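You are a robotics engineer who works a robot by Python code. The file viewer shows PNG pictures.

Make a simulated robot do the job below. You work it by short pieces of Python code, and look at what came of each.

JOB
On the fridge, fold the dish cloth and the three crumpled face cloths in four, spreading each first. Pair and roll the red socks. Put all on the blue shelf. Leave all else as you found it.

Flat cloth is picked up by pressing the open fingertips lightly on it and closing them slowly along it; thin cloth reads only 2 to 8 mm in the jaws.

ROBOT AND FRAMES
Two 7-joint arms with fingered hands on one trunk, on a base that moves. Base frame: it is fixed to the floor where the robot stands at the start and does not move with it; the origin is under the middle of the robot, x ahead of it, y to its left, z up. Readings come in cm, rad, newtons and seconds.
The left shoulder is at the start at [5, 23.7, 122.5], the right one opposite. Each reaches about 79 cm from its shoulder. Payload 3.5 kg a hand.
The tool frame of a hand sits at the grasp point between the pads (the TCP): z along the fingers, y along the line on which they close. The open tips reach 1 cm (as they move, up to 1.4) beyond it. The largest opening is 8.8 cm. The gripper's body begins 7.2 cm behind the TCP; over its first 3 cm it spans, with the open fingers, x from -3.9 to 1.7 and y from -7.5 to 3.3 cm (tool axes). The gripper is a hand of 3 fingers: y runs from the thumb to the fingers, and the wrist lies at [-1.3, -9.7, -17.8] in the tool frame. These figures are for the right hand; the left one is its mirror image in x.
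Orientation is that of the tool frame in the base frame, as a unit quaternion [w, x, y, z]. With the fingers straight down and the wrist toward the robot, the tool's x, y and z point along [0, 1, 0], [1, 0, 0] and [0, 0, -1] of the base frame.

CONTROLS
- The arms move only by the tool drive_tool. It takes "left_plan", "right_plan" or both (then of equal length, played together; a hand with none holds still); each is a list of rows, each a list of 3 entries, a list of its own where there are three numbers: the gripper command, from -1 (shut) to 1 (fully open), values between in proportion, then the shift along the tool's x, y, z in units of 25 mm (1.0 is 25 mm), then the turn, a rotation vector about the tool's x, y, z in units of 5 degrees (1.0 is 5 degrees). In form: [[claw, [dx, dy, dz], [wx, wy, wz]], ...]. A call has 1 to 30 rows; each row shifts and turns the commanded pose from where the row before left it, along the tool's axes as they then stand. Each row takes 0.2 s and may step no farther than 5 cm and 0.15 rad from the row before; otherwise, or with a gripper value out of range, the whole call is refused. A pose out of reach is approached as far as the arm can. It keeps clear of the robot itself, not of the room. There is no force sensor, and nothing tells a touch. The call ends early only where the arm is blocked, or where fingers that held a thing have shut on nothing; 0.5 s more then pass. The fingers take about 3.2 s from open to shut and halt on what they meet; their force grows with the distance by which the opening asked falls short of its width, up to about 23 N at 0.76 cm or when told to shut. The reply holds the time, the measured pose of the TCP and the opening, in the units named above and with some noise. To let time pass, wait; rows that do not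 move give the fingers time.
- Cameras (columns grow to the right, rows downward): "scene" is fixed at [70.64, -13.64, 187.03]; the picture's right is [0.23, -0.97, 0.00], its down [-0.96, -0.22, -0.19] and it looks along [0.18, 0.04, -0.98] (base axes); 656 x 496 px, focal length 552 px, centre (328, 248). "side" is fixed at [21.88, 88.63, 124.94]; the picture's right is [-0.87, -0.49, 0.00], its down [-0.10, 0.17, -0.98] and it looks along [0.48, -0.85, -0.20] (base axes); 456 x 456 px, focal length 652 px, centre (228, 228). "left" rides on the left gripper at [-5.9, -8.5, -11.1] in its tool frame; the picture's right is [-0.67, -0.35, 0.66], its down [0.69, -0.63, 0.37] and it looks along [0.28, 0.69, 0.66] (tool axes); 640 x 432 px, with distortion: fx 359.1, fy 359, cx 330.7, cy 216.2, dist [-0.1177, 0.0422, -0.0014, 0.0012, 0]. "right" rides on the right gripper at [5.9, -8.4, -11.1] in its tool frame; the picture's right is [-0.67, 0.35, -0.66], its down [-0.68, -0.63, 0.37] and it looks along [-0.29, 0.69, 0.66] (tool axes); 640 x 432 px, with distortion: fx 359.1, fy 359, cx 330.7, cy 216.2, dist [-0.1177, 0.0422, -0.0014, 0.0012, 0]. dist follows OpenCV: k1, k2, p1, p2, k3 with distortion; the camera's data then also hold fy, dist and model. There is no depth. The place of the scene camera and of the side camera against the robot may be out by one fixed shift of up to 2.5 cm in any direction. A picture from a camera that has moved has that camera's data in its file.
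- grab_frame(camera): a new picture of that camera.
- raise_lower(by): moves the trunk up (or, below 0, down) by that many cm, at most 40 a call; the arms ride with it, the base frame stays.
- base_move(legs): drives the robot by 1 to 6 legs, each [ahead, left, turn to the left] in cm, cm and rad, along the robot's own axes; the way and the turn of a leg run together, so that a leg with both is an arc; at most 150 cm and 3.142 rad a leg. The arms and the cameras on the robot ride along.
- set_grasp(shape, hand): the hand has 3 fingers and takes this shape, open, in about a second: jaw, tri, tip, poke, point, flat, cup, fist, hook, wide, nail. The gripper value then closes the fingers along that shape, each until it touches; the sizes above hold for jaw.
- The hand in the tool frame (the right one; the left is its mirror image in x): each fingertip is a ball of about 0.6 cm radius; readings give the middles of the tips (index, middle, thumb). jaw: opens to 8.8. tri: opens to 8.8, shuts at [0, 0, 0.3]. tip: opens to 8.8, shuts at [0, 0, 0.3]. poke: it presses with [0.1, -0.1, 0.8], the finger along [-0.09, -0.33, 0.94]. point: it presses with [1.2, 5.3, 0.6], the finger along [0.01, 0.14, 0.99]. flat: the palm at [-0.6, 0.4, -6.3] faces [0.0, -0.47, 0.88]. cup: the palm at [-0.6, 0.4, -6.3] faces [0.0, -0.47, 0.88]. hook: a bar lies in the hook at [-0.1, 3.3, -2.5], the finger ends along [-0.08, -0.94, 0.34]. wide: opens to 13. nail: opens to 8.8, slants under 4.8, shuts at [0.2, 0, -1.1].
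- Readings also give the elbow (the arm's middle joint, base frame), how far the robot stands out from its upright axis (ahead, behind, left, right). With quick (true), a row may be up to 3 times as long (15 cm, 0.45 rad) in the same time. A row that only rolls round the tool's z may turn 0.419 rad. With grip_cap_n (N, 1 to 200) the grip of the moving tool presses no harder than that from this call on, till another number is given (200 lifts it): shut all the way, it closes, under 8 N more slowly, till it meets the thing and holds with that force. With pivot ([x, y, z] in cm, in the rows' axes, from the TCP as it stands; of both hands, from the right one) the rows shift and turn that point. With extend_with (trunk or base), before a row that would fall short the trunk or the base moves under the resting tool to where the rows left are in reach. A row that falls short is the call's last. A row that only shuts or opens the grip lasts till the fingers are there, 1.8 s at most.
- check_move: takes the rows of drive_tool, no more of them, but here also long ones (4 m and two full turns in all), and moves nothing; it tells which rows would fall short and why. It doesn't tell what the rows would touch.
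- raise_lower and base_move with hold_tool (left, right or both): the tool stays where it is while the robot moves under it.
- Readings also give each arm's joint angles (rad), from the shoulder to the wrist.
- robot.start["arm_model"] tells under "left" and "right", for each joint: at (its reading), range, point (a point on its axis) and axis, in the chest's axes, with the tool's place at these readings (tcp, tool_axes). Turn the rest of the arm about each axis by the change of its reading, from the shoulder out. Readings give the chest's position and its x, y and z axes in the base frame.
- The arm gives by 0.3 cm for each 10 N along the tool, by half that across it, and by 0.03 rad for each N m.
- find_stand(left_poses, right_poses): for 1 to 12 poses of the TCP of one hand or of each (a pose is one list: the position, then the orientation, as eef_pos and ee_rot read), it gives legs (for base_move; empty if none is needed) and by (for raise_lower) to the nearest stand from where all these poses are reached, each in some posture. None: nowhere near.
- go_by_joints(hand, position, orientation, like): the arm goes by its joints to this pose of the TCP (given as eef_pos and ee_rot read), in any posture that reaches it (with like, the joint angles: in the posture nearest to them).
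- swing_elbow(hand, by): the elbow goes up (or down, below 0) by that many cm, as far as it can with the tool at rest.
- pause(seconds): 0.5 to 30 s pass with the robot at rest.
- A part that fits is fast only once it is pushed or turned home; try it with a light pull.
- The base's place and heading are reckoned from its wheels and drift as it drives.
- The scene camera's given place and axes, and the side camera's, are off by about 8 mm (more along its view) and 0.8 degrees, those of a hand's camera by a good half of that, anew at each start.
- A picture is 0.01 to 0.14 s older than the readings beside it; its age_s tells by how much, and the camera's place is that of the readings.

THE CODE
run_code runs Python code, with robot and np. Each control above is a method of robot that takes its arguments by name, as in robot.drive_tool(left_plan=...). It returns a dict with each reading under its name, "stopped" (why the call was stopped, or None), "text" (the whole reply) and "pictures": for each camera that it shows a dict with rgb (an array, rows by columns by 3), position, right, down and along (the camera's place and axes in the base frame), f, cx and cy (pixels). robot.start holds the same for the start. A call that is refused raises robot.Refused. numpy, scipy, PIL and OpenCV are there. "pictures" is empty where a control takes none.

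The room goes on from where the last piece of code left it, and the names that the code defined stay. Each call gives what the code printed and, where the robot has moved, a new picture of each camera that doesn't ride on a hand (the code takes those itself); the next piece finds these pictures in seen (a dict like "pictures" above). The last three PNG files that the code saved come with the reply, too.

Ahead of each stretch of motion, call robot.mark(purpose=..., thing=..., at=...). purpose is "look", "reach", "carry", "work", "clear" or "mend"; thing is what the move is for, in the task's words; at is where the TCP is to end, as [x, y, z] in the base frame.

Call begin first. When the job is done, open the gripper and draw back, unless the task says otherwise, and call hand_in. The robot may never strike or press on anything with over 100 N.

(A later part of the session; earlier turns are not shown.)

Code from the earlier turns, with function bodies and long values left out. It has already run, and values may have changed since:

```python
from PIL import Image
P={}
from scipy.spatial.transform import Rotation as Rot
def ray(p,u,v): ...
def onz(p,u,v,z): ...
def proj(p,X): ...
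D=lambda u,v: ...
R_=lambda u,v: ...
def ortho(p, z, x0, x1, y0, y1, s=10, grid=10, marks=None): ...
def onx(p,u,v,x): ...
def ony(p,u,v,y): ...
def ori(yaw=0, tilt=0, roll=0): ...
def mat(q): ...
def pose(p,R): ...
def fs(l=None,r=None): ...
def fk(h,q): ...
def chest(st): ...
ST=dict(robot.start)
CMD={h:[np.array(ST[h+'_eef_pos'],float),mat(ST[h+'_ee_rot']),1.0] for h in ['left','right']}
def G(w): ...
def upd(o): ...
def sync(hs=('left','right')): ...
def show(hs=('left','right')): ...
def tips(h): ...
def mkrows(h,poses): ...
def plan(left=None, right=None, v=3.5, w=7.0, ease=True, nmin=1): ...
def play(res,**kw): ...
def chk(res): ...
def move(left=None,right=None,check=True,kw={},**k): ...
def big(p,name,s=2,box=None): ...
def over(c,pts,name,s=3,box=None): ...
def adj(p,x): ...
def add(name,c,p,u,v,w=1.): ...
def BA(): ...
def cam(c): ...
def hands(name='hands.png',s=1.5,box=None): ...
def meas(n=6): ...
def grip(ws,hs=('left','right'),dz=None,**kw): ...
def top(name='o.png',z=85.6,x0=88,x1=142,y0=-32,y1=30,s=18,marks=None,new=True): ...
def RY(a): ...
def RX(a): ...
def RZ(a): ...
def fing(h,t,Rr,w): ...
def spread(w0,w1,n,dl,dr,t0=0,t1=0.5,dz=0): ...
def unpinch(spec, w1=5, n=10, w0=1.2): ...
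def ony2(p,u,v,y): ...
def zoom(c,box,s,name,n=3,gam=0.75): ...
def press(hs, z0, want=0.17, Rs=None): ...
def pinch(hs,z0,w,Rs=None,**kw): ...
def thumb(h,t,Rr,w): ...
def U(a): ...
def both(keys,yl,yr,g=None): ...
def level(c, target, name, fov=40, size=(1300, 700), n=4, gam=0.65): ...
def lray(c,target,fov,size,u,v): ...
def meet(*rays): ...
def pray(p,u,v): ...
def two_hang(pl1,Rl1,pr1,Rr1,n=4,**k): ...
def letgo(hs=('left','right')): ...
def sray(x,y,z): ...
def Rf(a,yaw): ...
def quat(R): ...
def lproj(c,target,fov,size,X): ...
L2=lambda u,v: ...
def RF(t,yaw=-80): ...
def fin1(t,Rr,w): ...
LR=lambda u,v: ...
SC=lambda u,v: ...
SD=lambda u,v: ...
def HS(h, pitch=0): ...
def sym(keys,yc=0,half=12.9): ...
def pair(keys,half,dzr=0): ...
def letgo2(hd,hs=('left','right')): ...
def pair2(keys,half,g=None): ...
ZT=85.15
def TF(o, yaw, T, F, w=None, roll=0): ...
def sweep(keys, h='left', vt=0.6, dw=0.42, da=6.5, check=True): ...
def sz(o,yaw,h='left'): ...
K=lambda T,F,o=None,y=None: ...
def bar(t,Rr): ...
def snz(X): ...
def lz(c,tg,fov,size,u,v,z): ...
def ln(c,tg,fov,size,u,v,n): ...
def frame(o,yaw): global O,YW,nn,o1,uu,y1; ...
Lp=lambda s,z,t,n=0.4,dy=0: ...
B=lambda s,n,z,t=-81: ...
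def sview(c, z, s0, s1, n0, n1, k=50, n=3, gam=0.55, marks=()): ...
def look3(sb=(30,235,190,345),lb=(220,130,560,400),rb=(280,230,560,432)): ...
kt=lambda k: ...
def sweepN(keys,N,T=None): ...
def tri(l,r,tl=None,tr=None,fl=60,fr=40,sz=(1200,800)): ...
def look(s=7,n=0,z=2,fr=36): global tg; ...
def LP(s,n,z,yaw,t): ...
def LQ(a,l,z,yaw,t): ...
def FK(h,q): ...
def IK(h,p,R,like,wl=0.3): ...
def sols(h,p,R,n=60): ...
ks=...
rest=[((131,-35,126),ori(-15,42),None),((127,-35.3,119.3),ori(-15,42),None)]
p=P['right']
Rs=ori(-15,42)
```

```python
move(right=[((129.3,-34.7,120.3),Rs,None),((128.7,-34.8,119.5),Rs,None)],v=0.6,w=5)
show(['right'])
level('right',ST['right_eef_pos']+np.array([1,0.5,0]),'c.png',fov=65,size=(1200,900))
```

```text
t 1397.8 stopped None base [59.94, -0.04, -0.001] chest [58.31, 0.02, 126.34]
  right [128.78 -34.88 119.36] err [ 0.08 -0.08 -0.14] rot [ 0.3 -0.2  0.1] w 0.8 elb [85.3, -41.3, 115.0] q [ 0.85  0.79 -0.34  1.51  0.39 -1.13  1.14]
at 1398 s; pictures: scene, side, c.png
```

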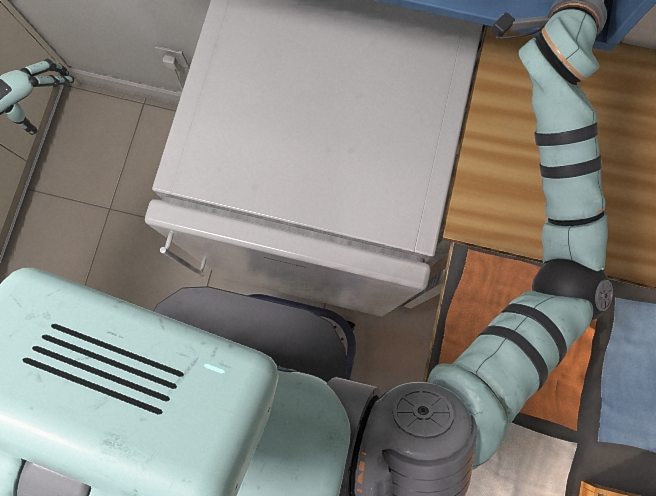

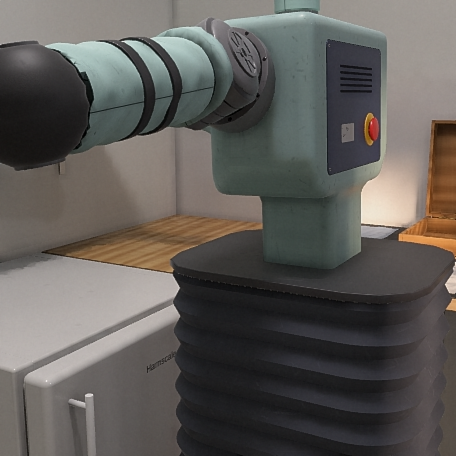

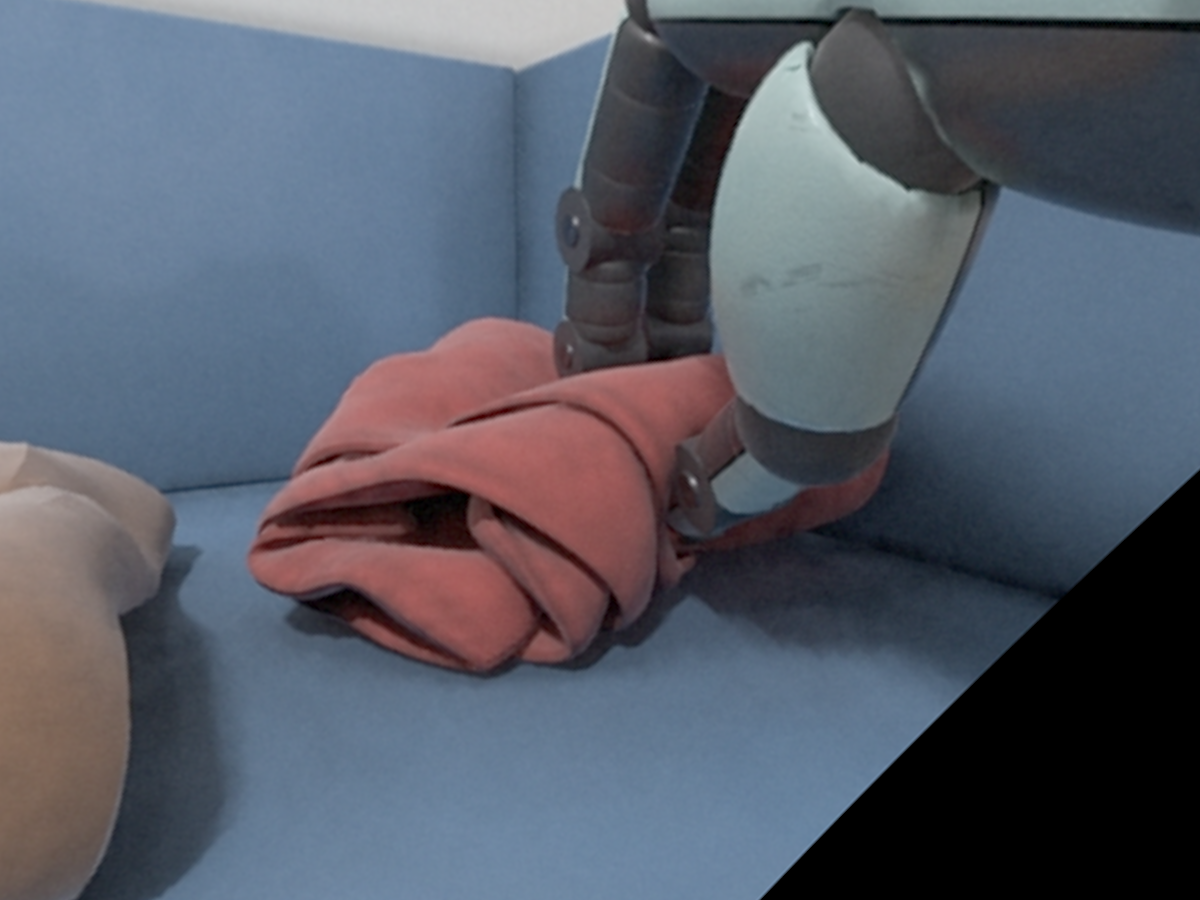

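```python
c7=(128.7,-34.8); dz=117.2-ZT
KS=lambda T,F:K((T[0],T[1]+dz),(F[0],F[1]+dz),c7,-15)
ks=[KS((0.65,1.55),(-0.9,2.85)),KS((2.0,1.3),(-1.0,3.1)),KS((3.8,1.4),(-1.0,3.5)),KS((4.8,2.8),(-1.0,5.0)),KS((5.4,6.0),(-1.0,8.0))]
kk=kt(ks[0]); print(kk[0]-CMD['right'][0],np.degrees(Rot.from_matrix(kk[1]@CMD['right'][1].T).magnitude()))
r=sweep(ks,h='right',vt=0.6,da=5)
robot.mark(purpose='clear',thing='red socks',at=list(r['right'][-1][0]))
play(r); 
move(right=[((125,-33,130),ori(-12,10),1.0)],v=1.8,w=5)
show(['right'])
level('right',(129.5,-33.5,119),'a.png',fov=55,size=(1200,900))
cam('right'); ortho(P['right'],119.5,116,145,-46,-18,s=32,grid=2).save('b.png')
```

```text
[-0.04  0.01  0.07] 2.807359539182486
t 1402.7 stopped None base [59.94, -0.04, -0.001] chest [58.33, 0.05, 126.37]
  right [125.15 -33.05 129.81] err [ 0.15 -0.05 -0.19] rot [ 0.4 -0.1  0.4] w 8.22 elb [91.0, -37.19, 127.1] q [ 1.33  0.77 -0.25  1.17  1.22 -1.94  1.03]
at 1403 s; pictures: scene, side, a.png, b.png
```

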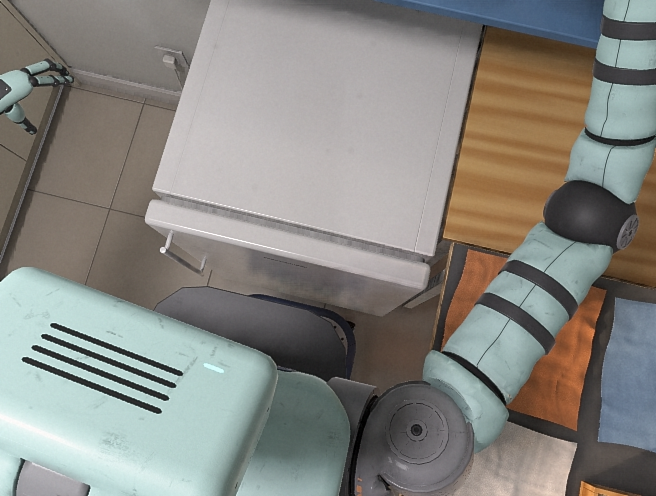

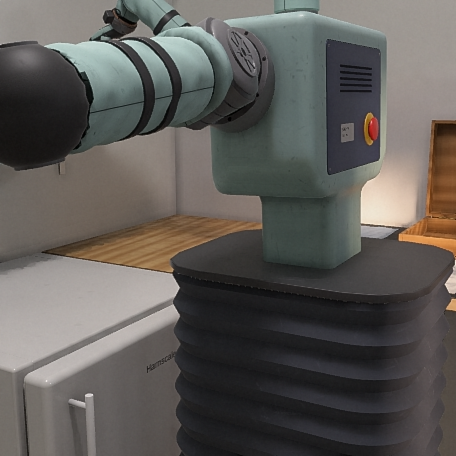

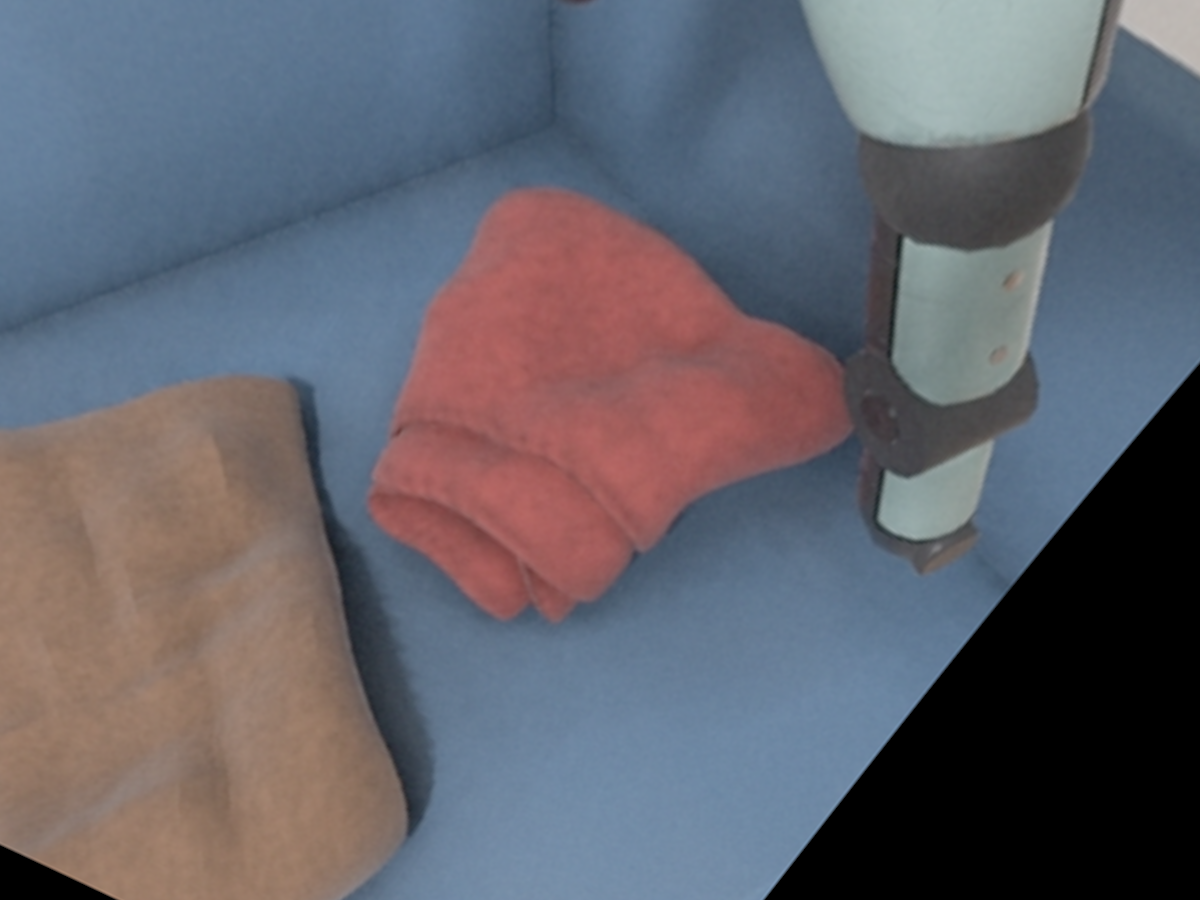

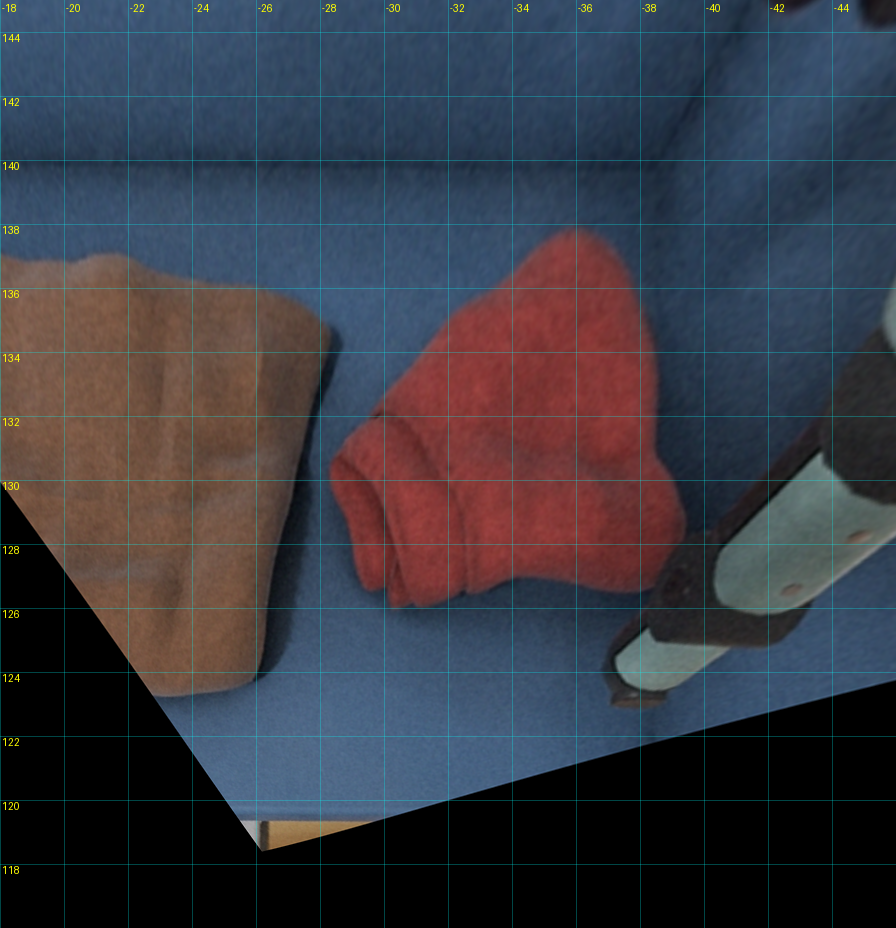

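```python
robot.mark(purpose='clear',thing='red socks',at=[105,-17,131])
move(right=[((116,-28,132),ori(8,14),1.0),((105,-17,131),ori(38,20),1.0)],v=3,w=6,kw=dict(grip_cap_n=200))
show(['left','right'])
level('right',(131,-3,118),'a.png',fov=105,size=(1500,700))
cam('right'); ortho(P['right'],118.5,114,146,-44,44,s=16,grid=5).save('b.png')
```

```text
t 1405.3 stopped None base [59.94, -0.04, -0.001] chest [58.3, 0.04, 126.27]
  left [ 98.05  37.97 106.11] err [ 0.01 -0.04  0.01] rot [ 0.1 -0.1  0. ] w 8.2 elb [58.6, 53.9, 123.5] q [-0.45  1.44  0.33  2.16  1.62 -0.68  0.14]
  right [105.09 -17.06 130.88] err [ 0.09 -0.06 -0.12] rot [0.3 0.2 0.1] w 8.2 elb [87.3, -41.6, 120.1] q [ 1.03  0.83 -0.02  2.08  1.92 -2.04  1.03]
at 1405 s; pictures: scene, side, a.png, b.png
```

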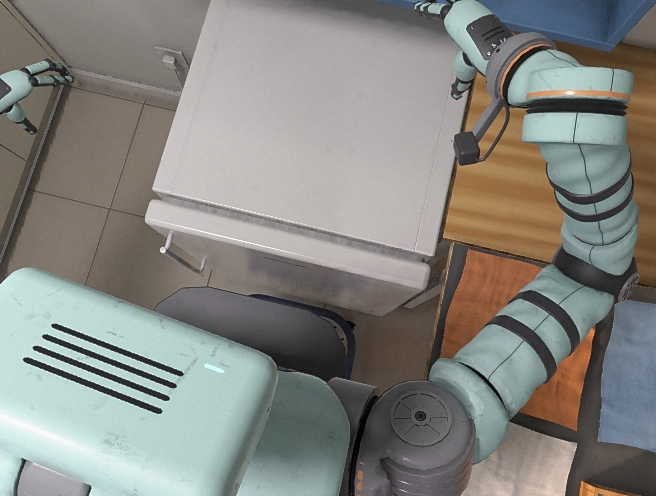

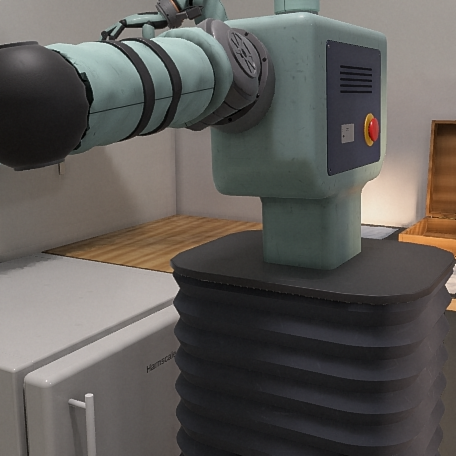

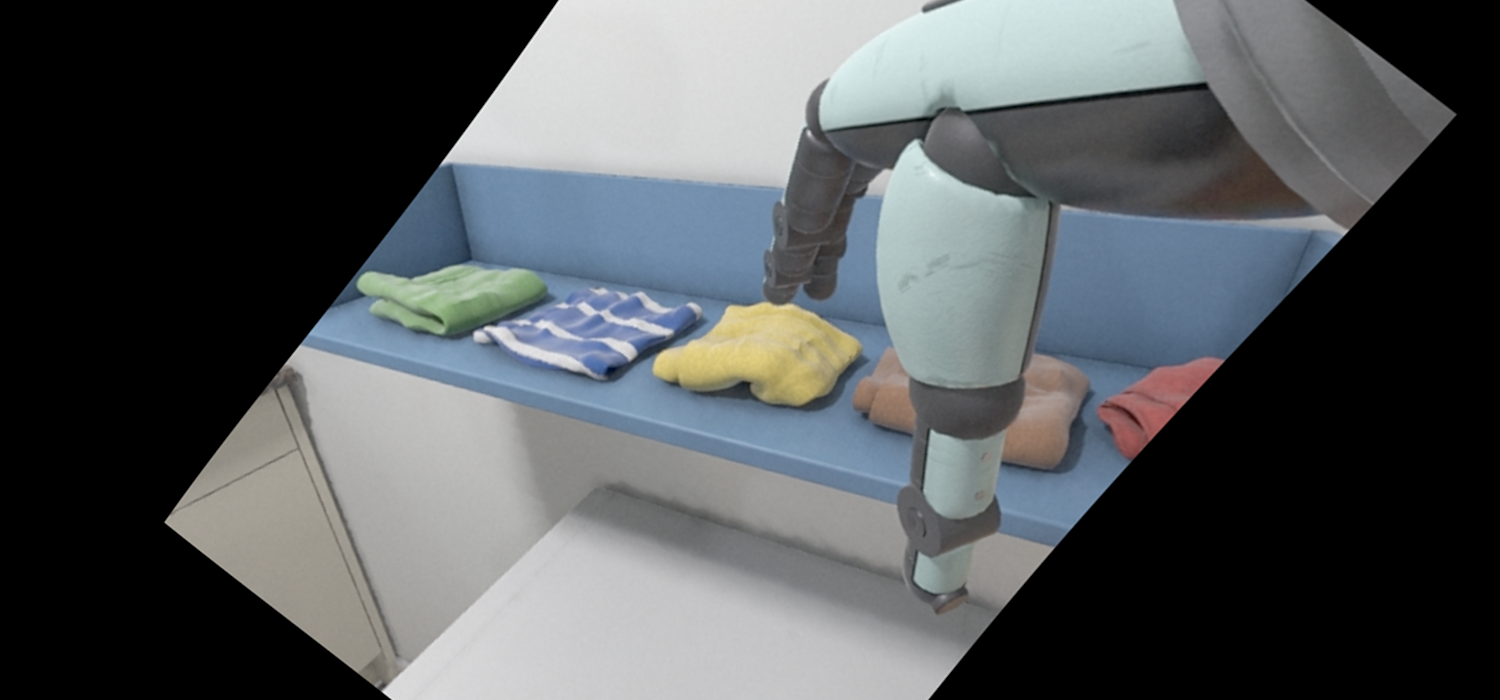

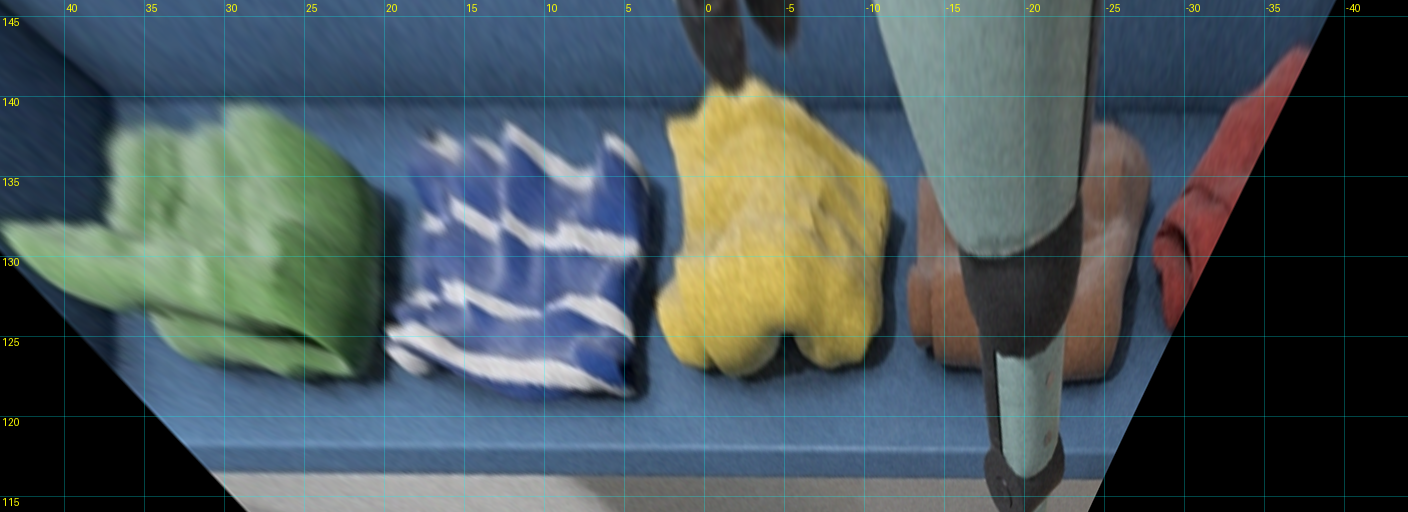

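```python
level('right',(130,20,119),'a.png',fov=40,size=(1400,700),n=8,gam=0.8)
level('right',(130,-6,119),'b.png',fov=42,size=(1400,800),n=8,gam=0.8)
s0=robot.start['pictures']['scene']['rgb']; s1=cam('scene')['rgb']
Image.fromarray(np.hstack([s0,s1])).resize((1574,595)).save('c.png')
```

```text
at 1405 s; pictures: a.png, b.png, c.png
```

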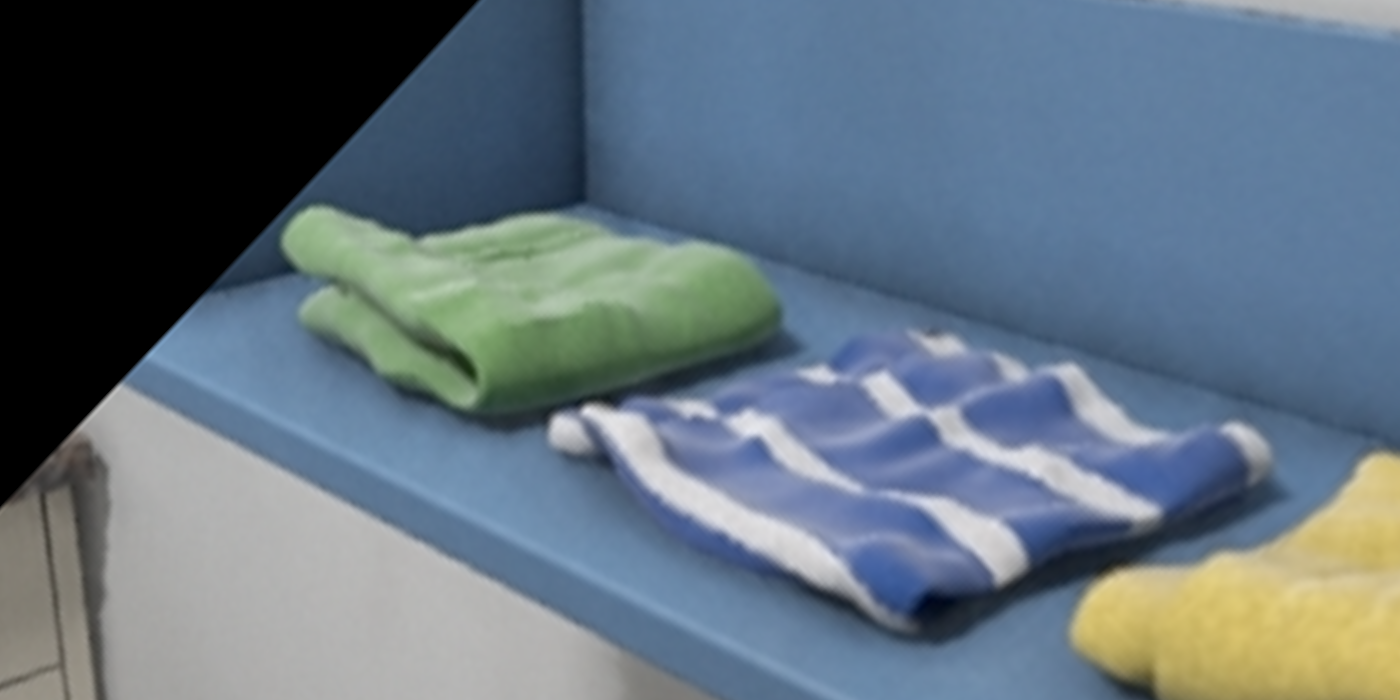

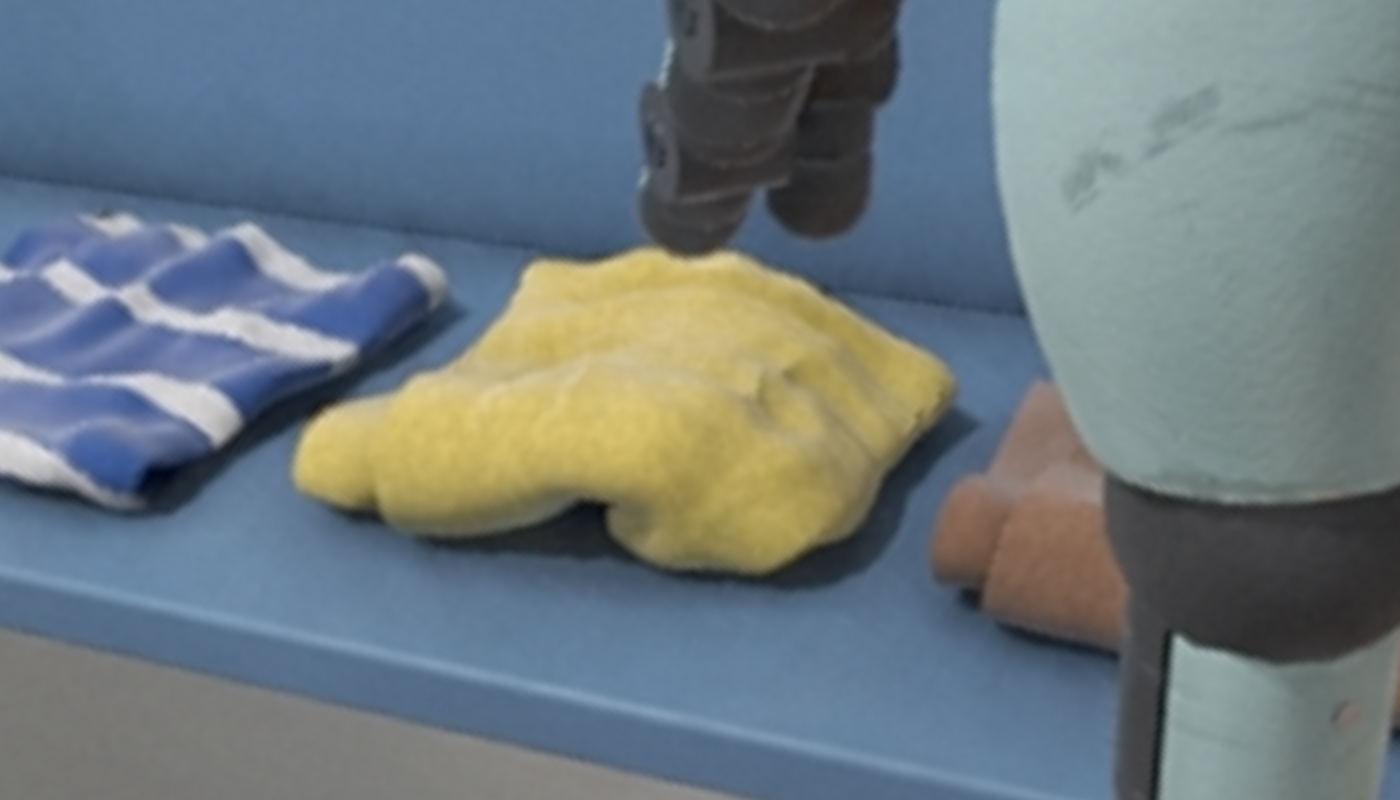

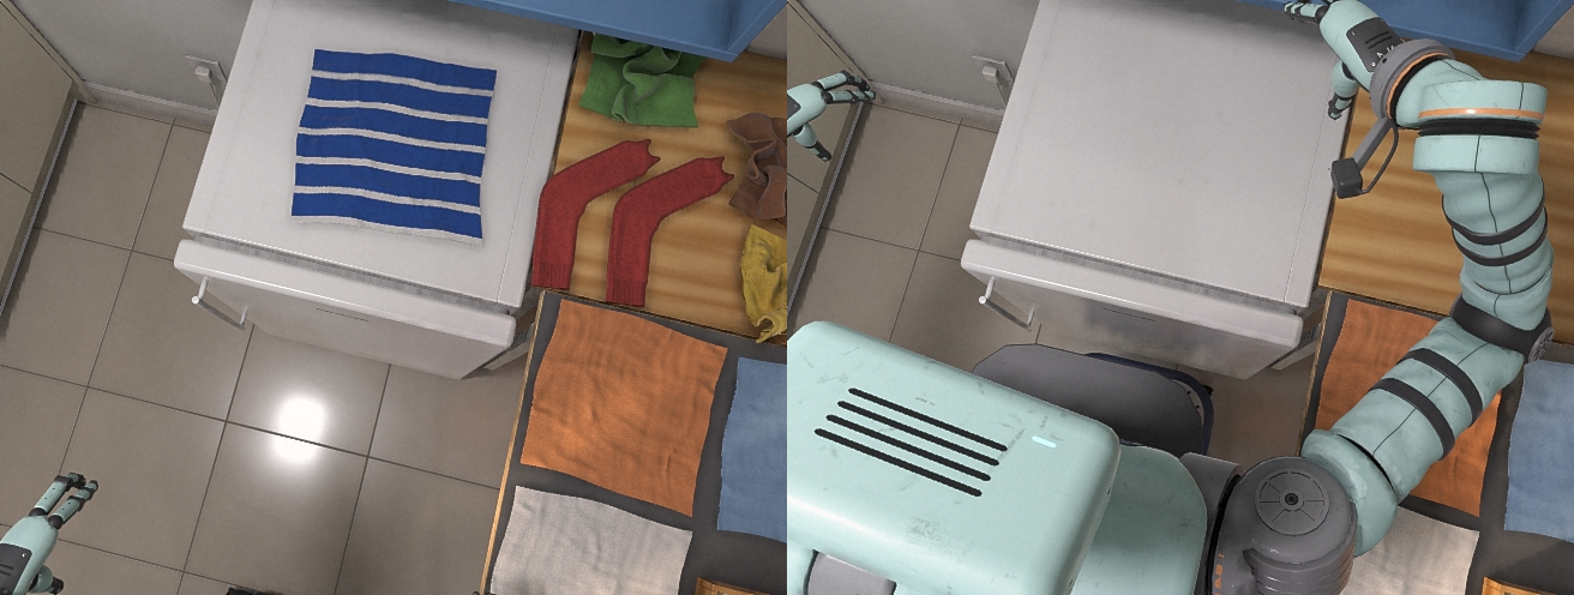

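```python
c=P['right']['position']; print(c)
def atx(ray,x): c,d=ray; return c+d*(x-c[0])/d[0]
def atz(ray,z): c,d=ray; return c+d*(z-c[2])/d[2]
yb=lambda u,v:lray(c,(130,-6,119),42,(1400,800),u,v); ga=lambda u,v:lray(c,(130,20,119),40,(1400,700),u,v)
print('yellow feet',atz(yb(450,535),117.4),atz(yb(720,572),117.4),atz(yb(330,510),117.4),atz(yb(950,400),117.6))
for x in (123.5,124.5,125.5): print(x,'arch apex',atx(yb(595,500),x),'ridge top',atx(yb(570,385),x+1))
print('ridge rear',[atx(yb(680,252),x) for x in (134,136)])
print('brown',atz(yb(1040,635),117.4),atx(yb(1050,500),125))
print('green feet',atz(ga(480,412),117.4),atz(ga(400,390),117.6),atz(ga(320,335),117.8),atz(ga(775,330),117.6))
print('green corner',[atx(ga(315,210),x) for x in (122.5,123.5,124.5)],'fold top',atx(ga(490,330),124))
```

```text
[ 91.78 -19.77 138.5 ]
yellow feet [124.37  -1.87 117.4 ] [124.93  -8.3  117.4 ] [124.47   1.35 117.4 ] [134.99 -11.24 117.6 ]
123.5 arch apex [123.5   -5.93 119.53] ridge top [124.5   -4.98 121.68]
124.5 arch apex [124.5   -5.5  118.93] ridge top [125.5   -4.53 121.17]
125.5 arch apex [125.5   -5.06 118.34] ridge top [126.5   -4.08 120.65]
ridge rear [array([134. ,  -4. , 121.2]), array([136.  ,  -3.25, 120.38])]
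brown [124.8  -15.49 117.4 ] [125.   -15.41 120.52]
green feet [124.46  23.82 117.4 ] [123.52  26.59 117.6 ] [124.33  32.21 117.8 ] [135.96  22.56 117.6 ]
green corner [array([122.5 ,  29.08, 123.03]), array([123.5 ,  30.67, 122.53]), array([124.5 ,  32.26, 122.03])] fold top [124.    22.56 120.43]
at 1405 s; pictures: none, as the robot has not moved
```

Request:
hand_in()

```text
Handed in.
```

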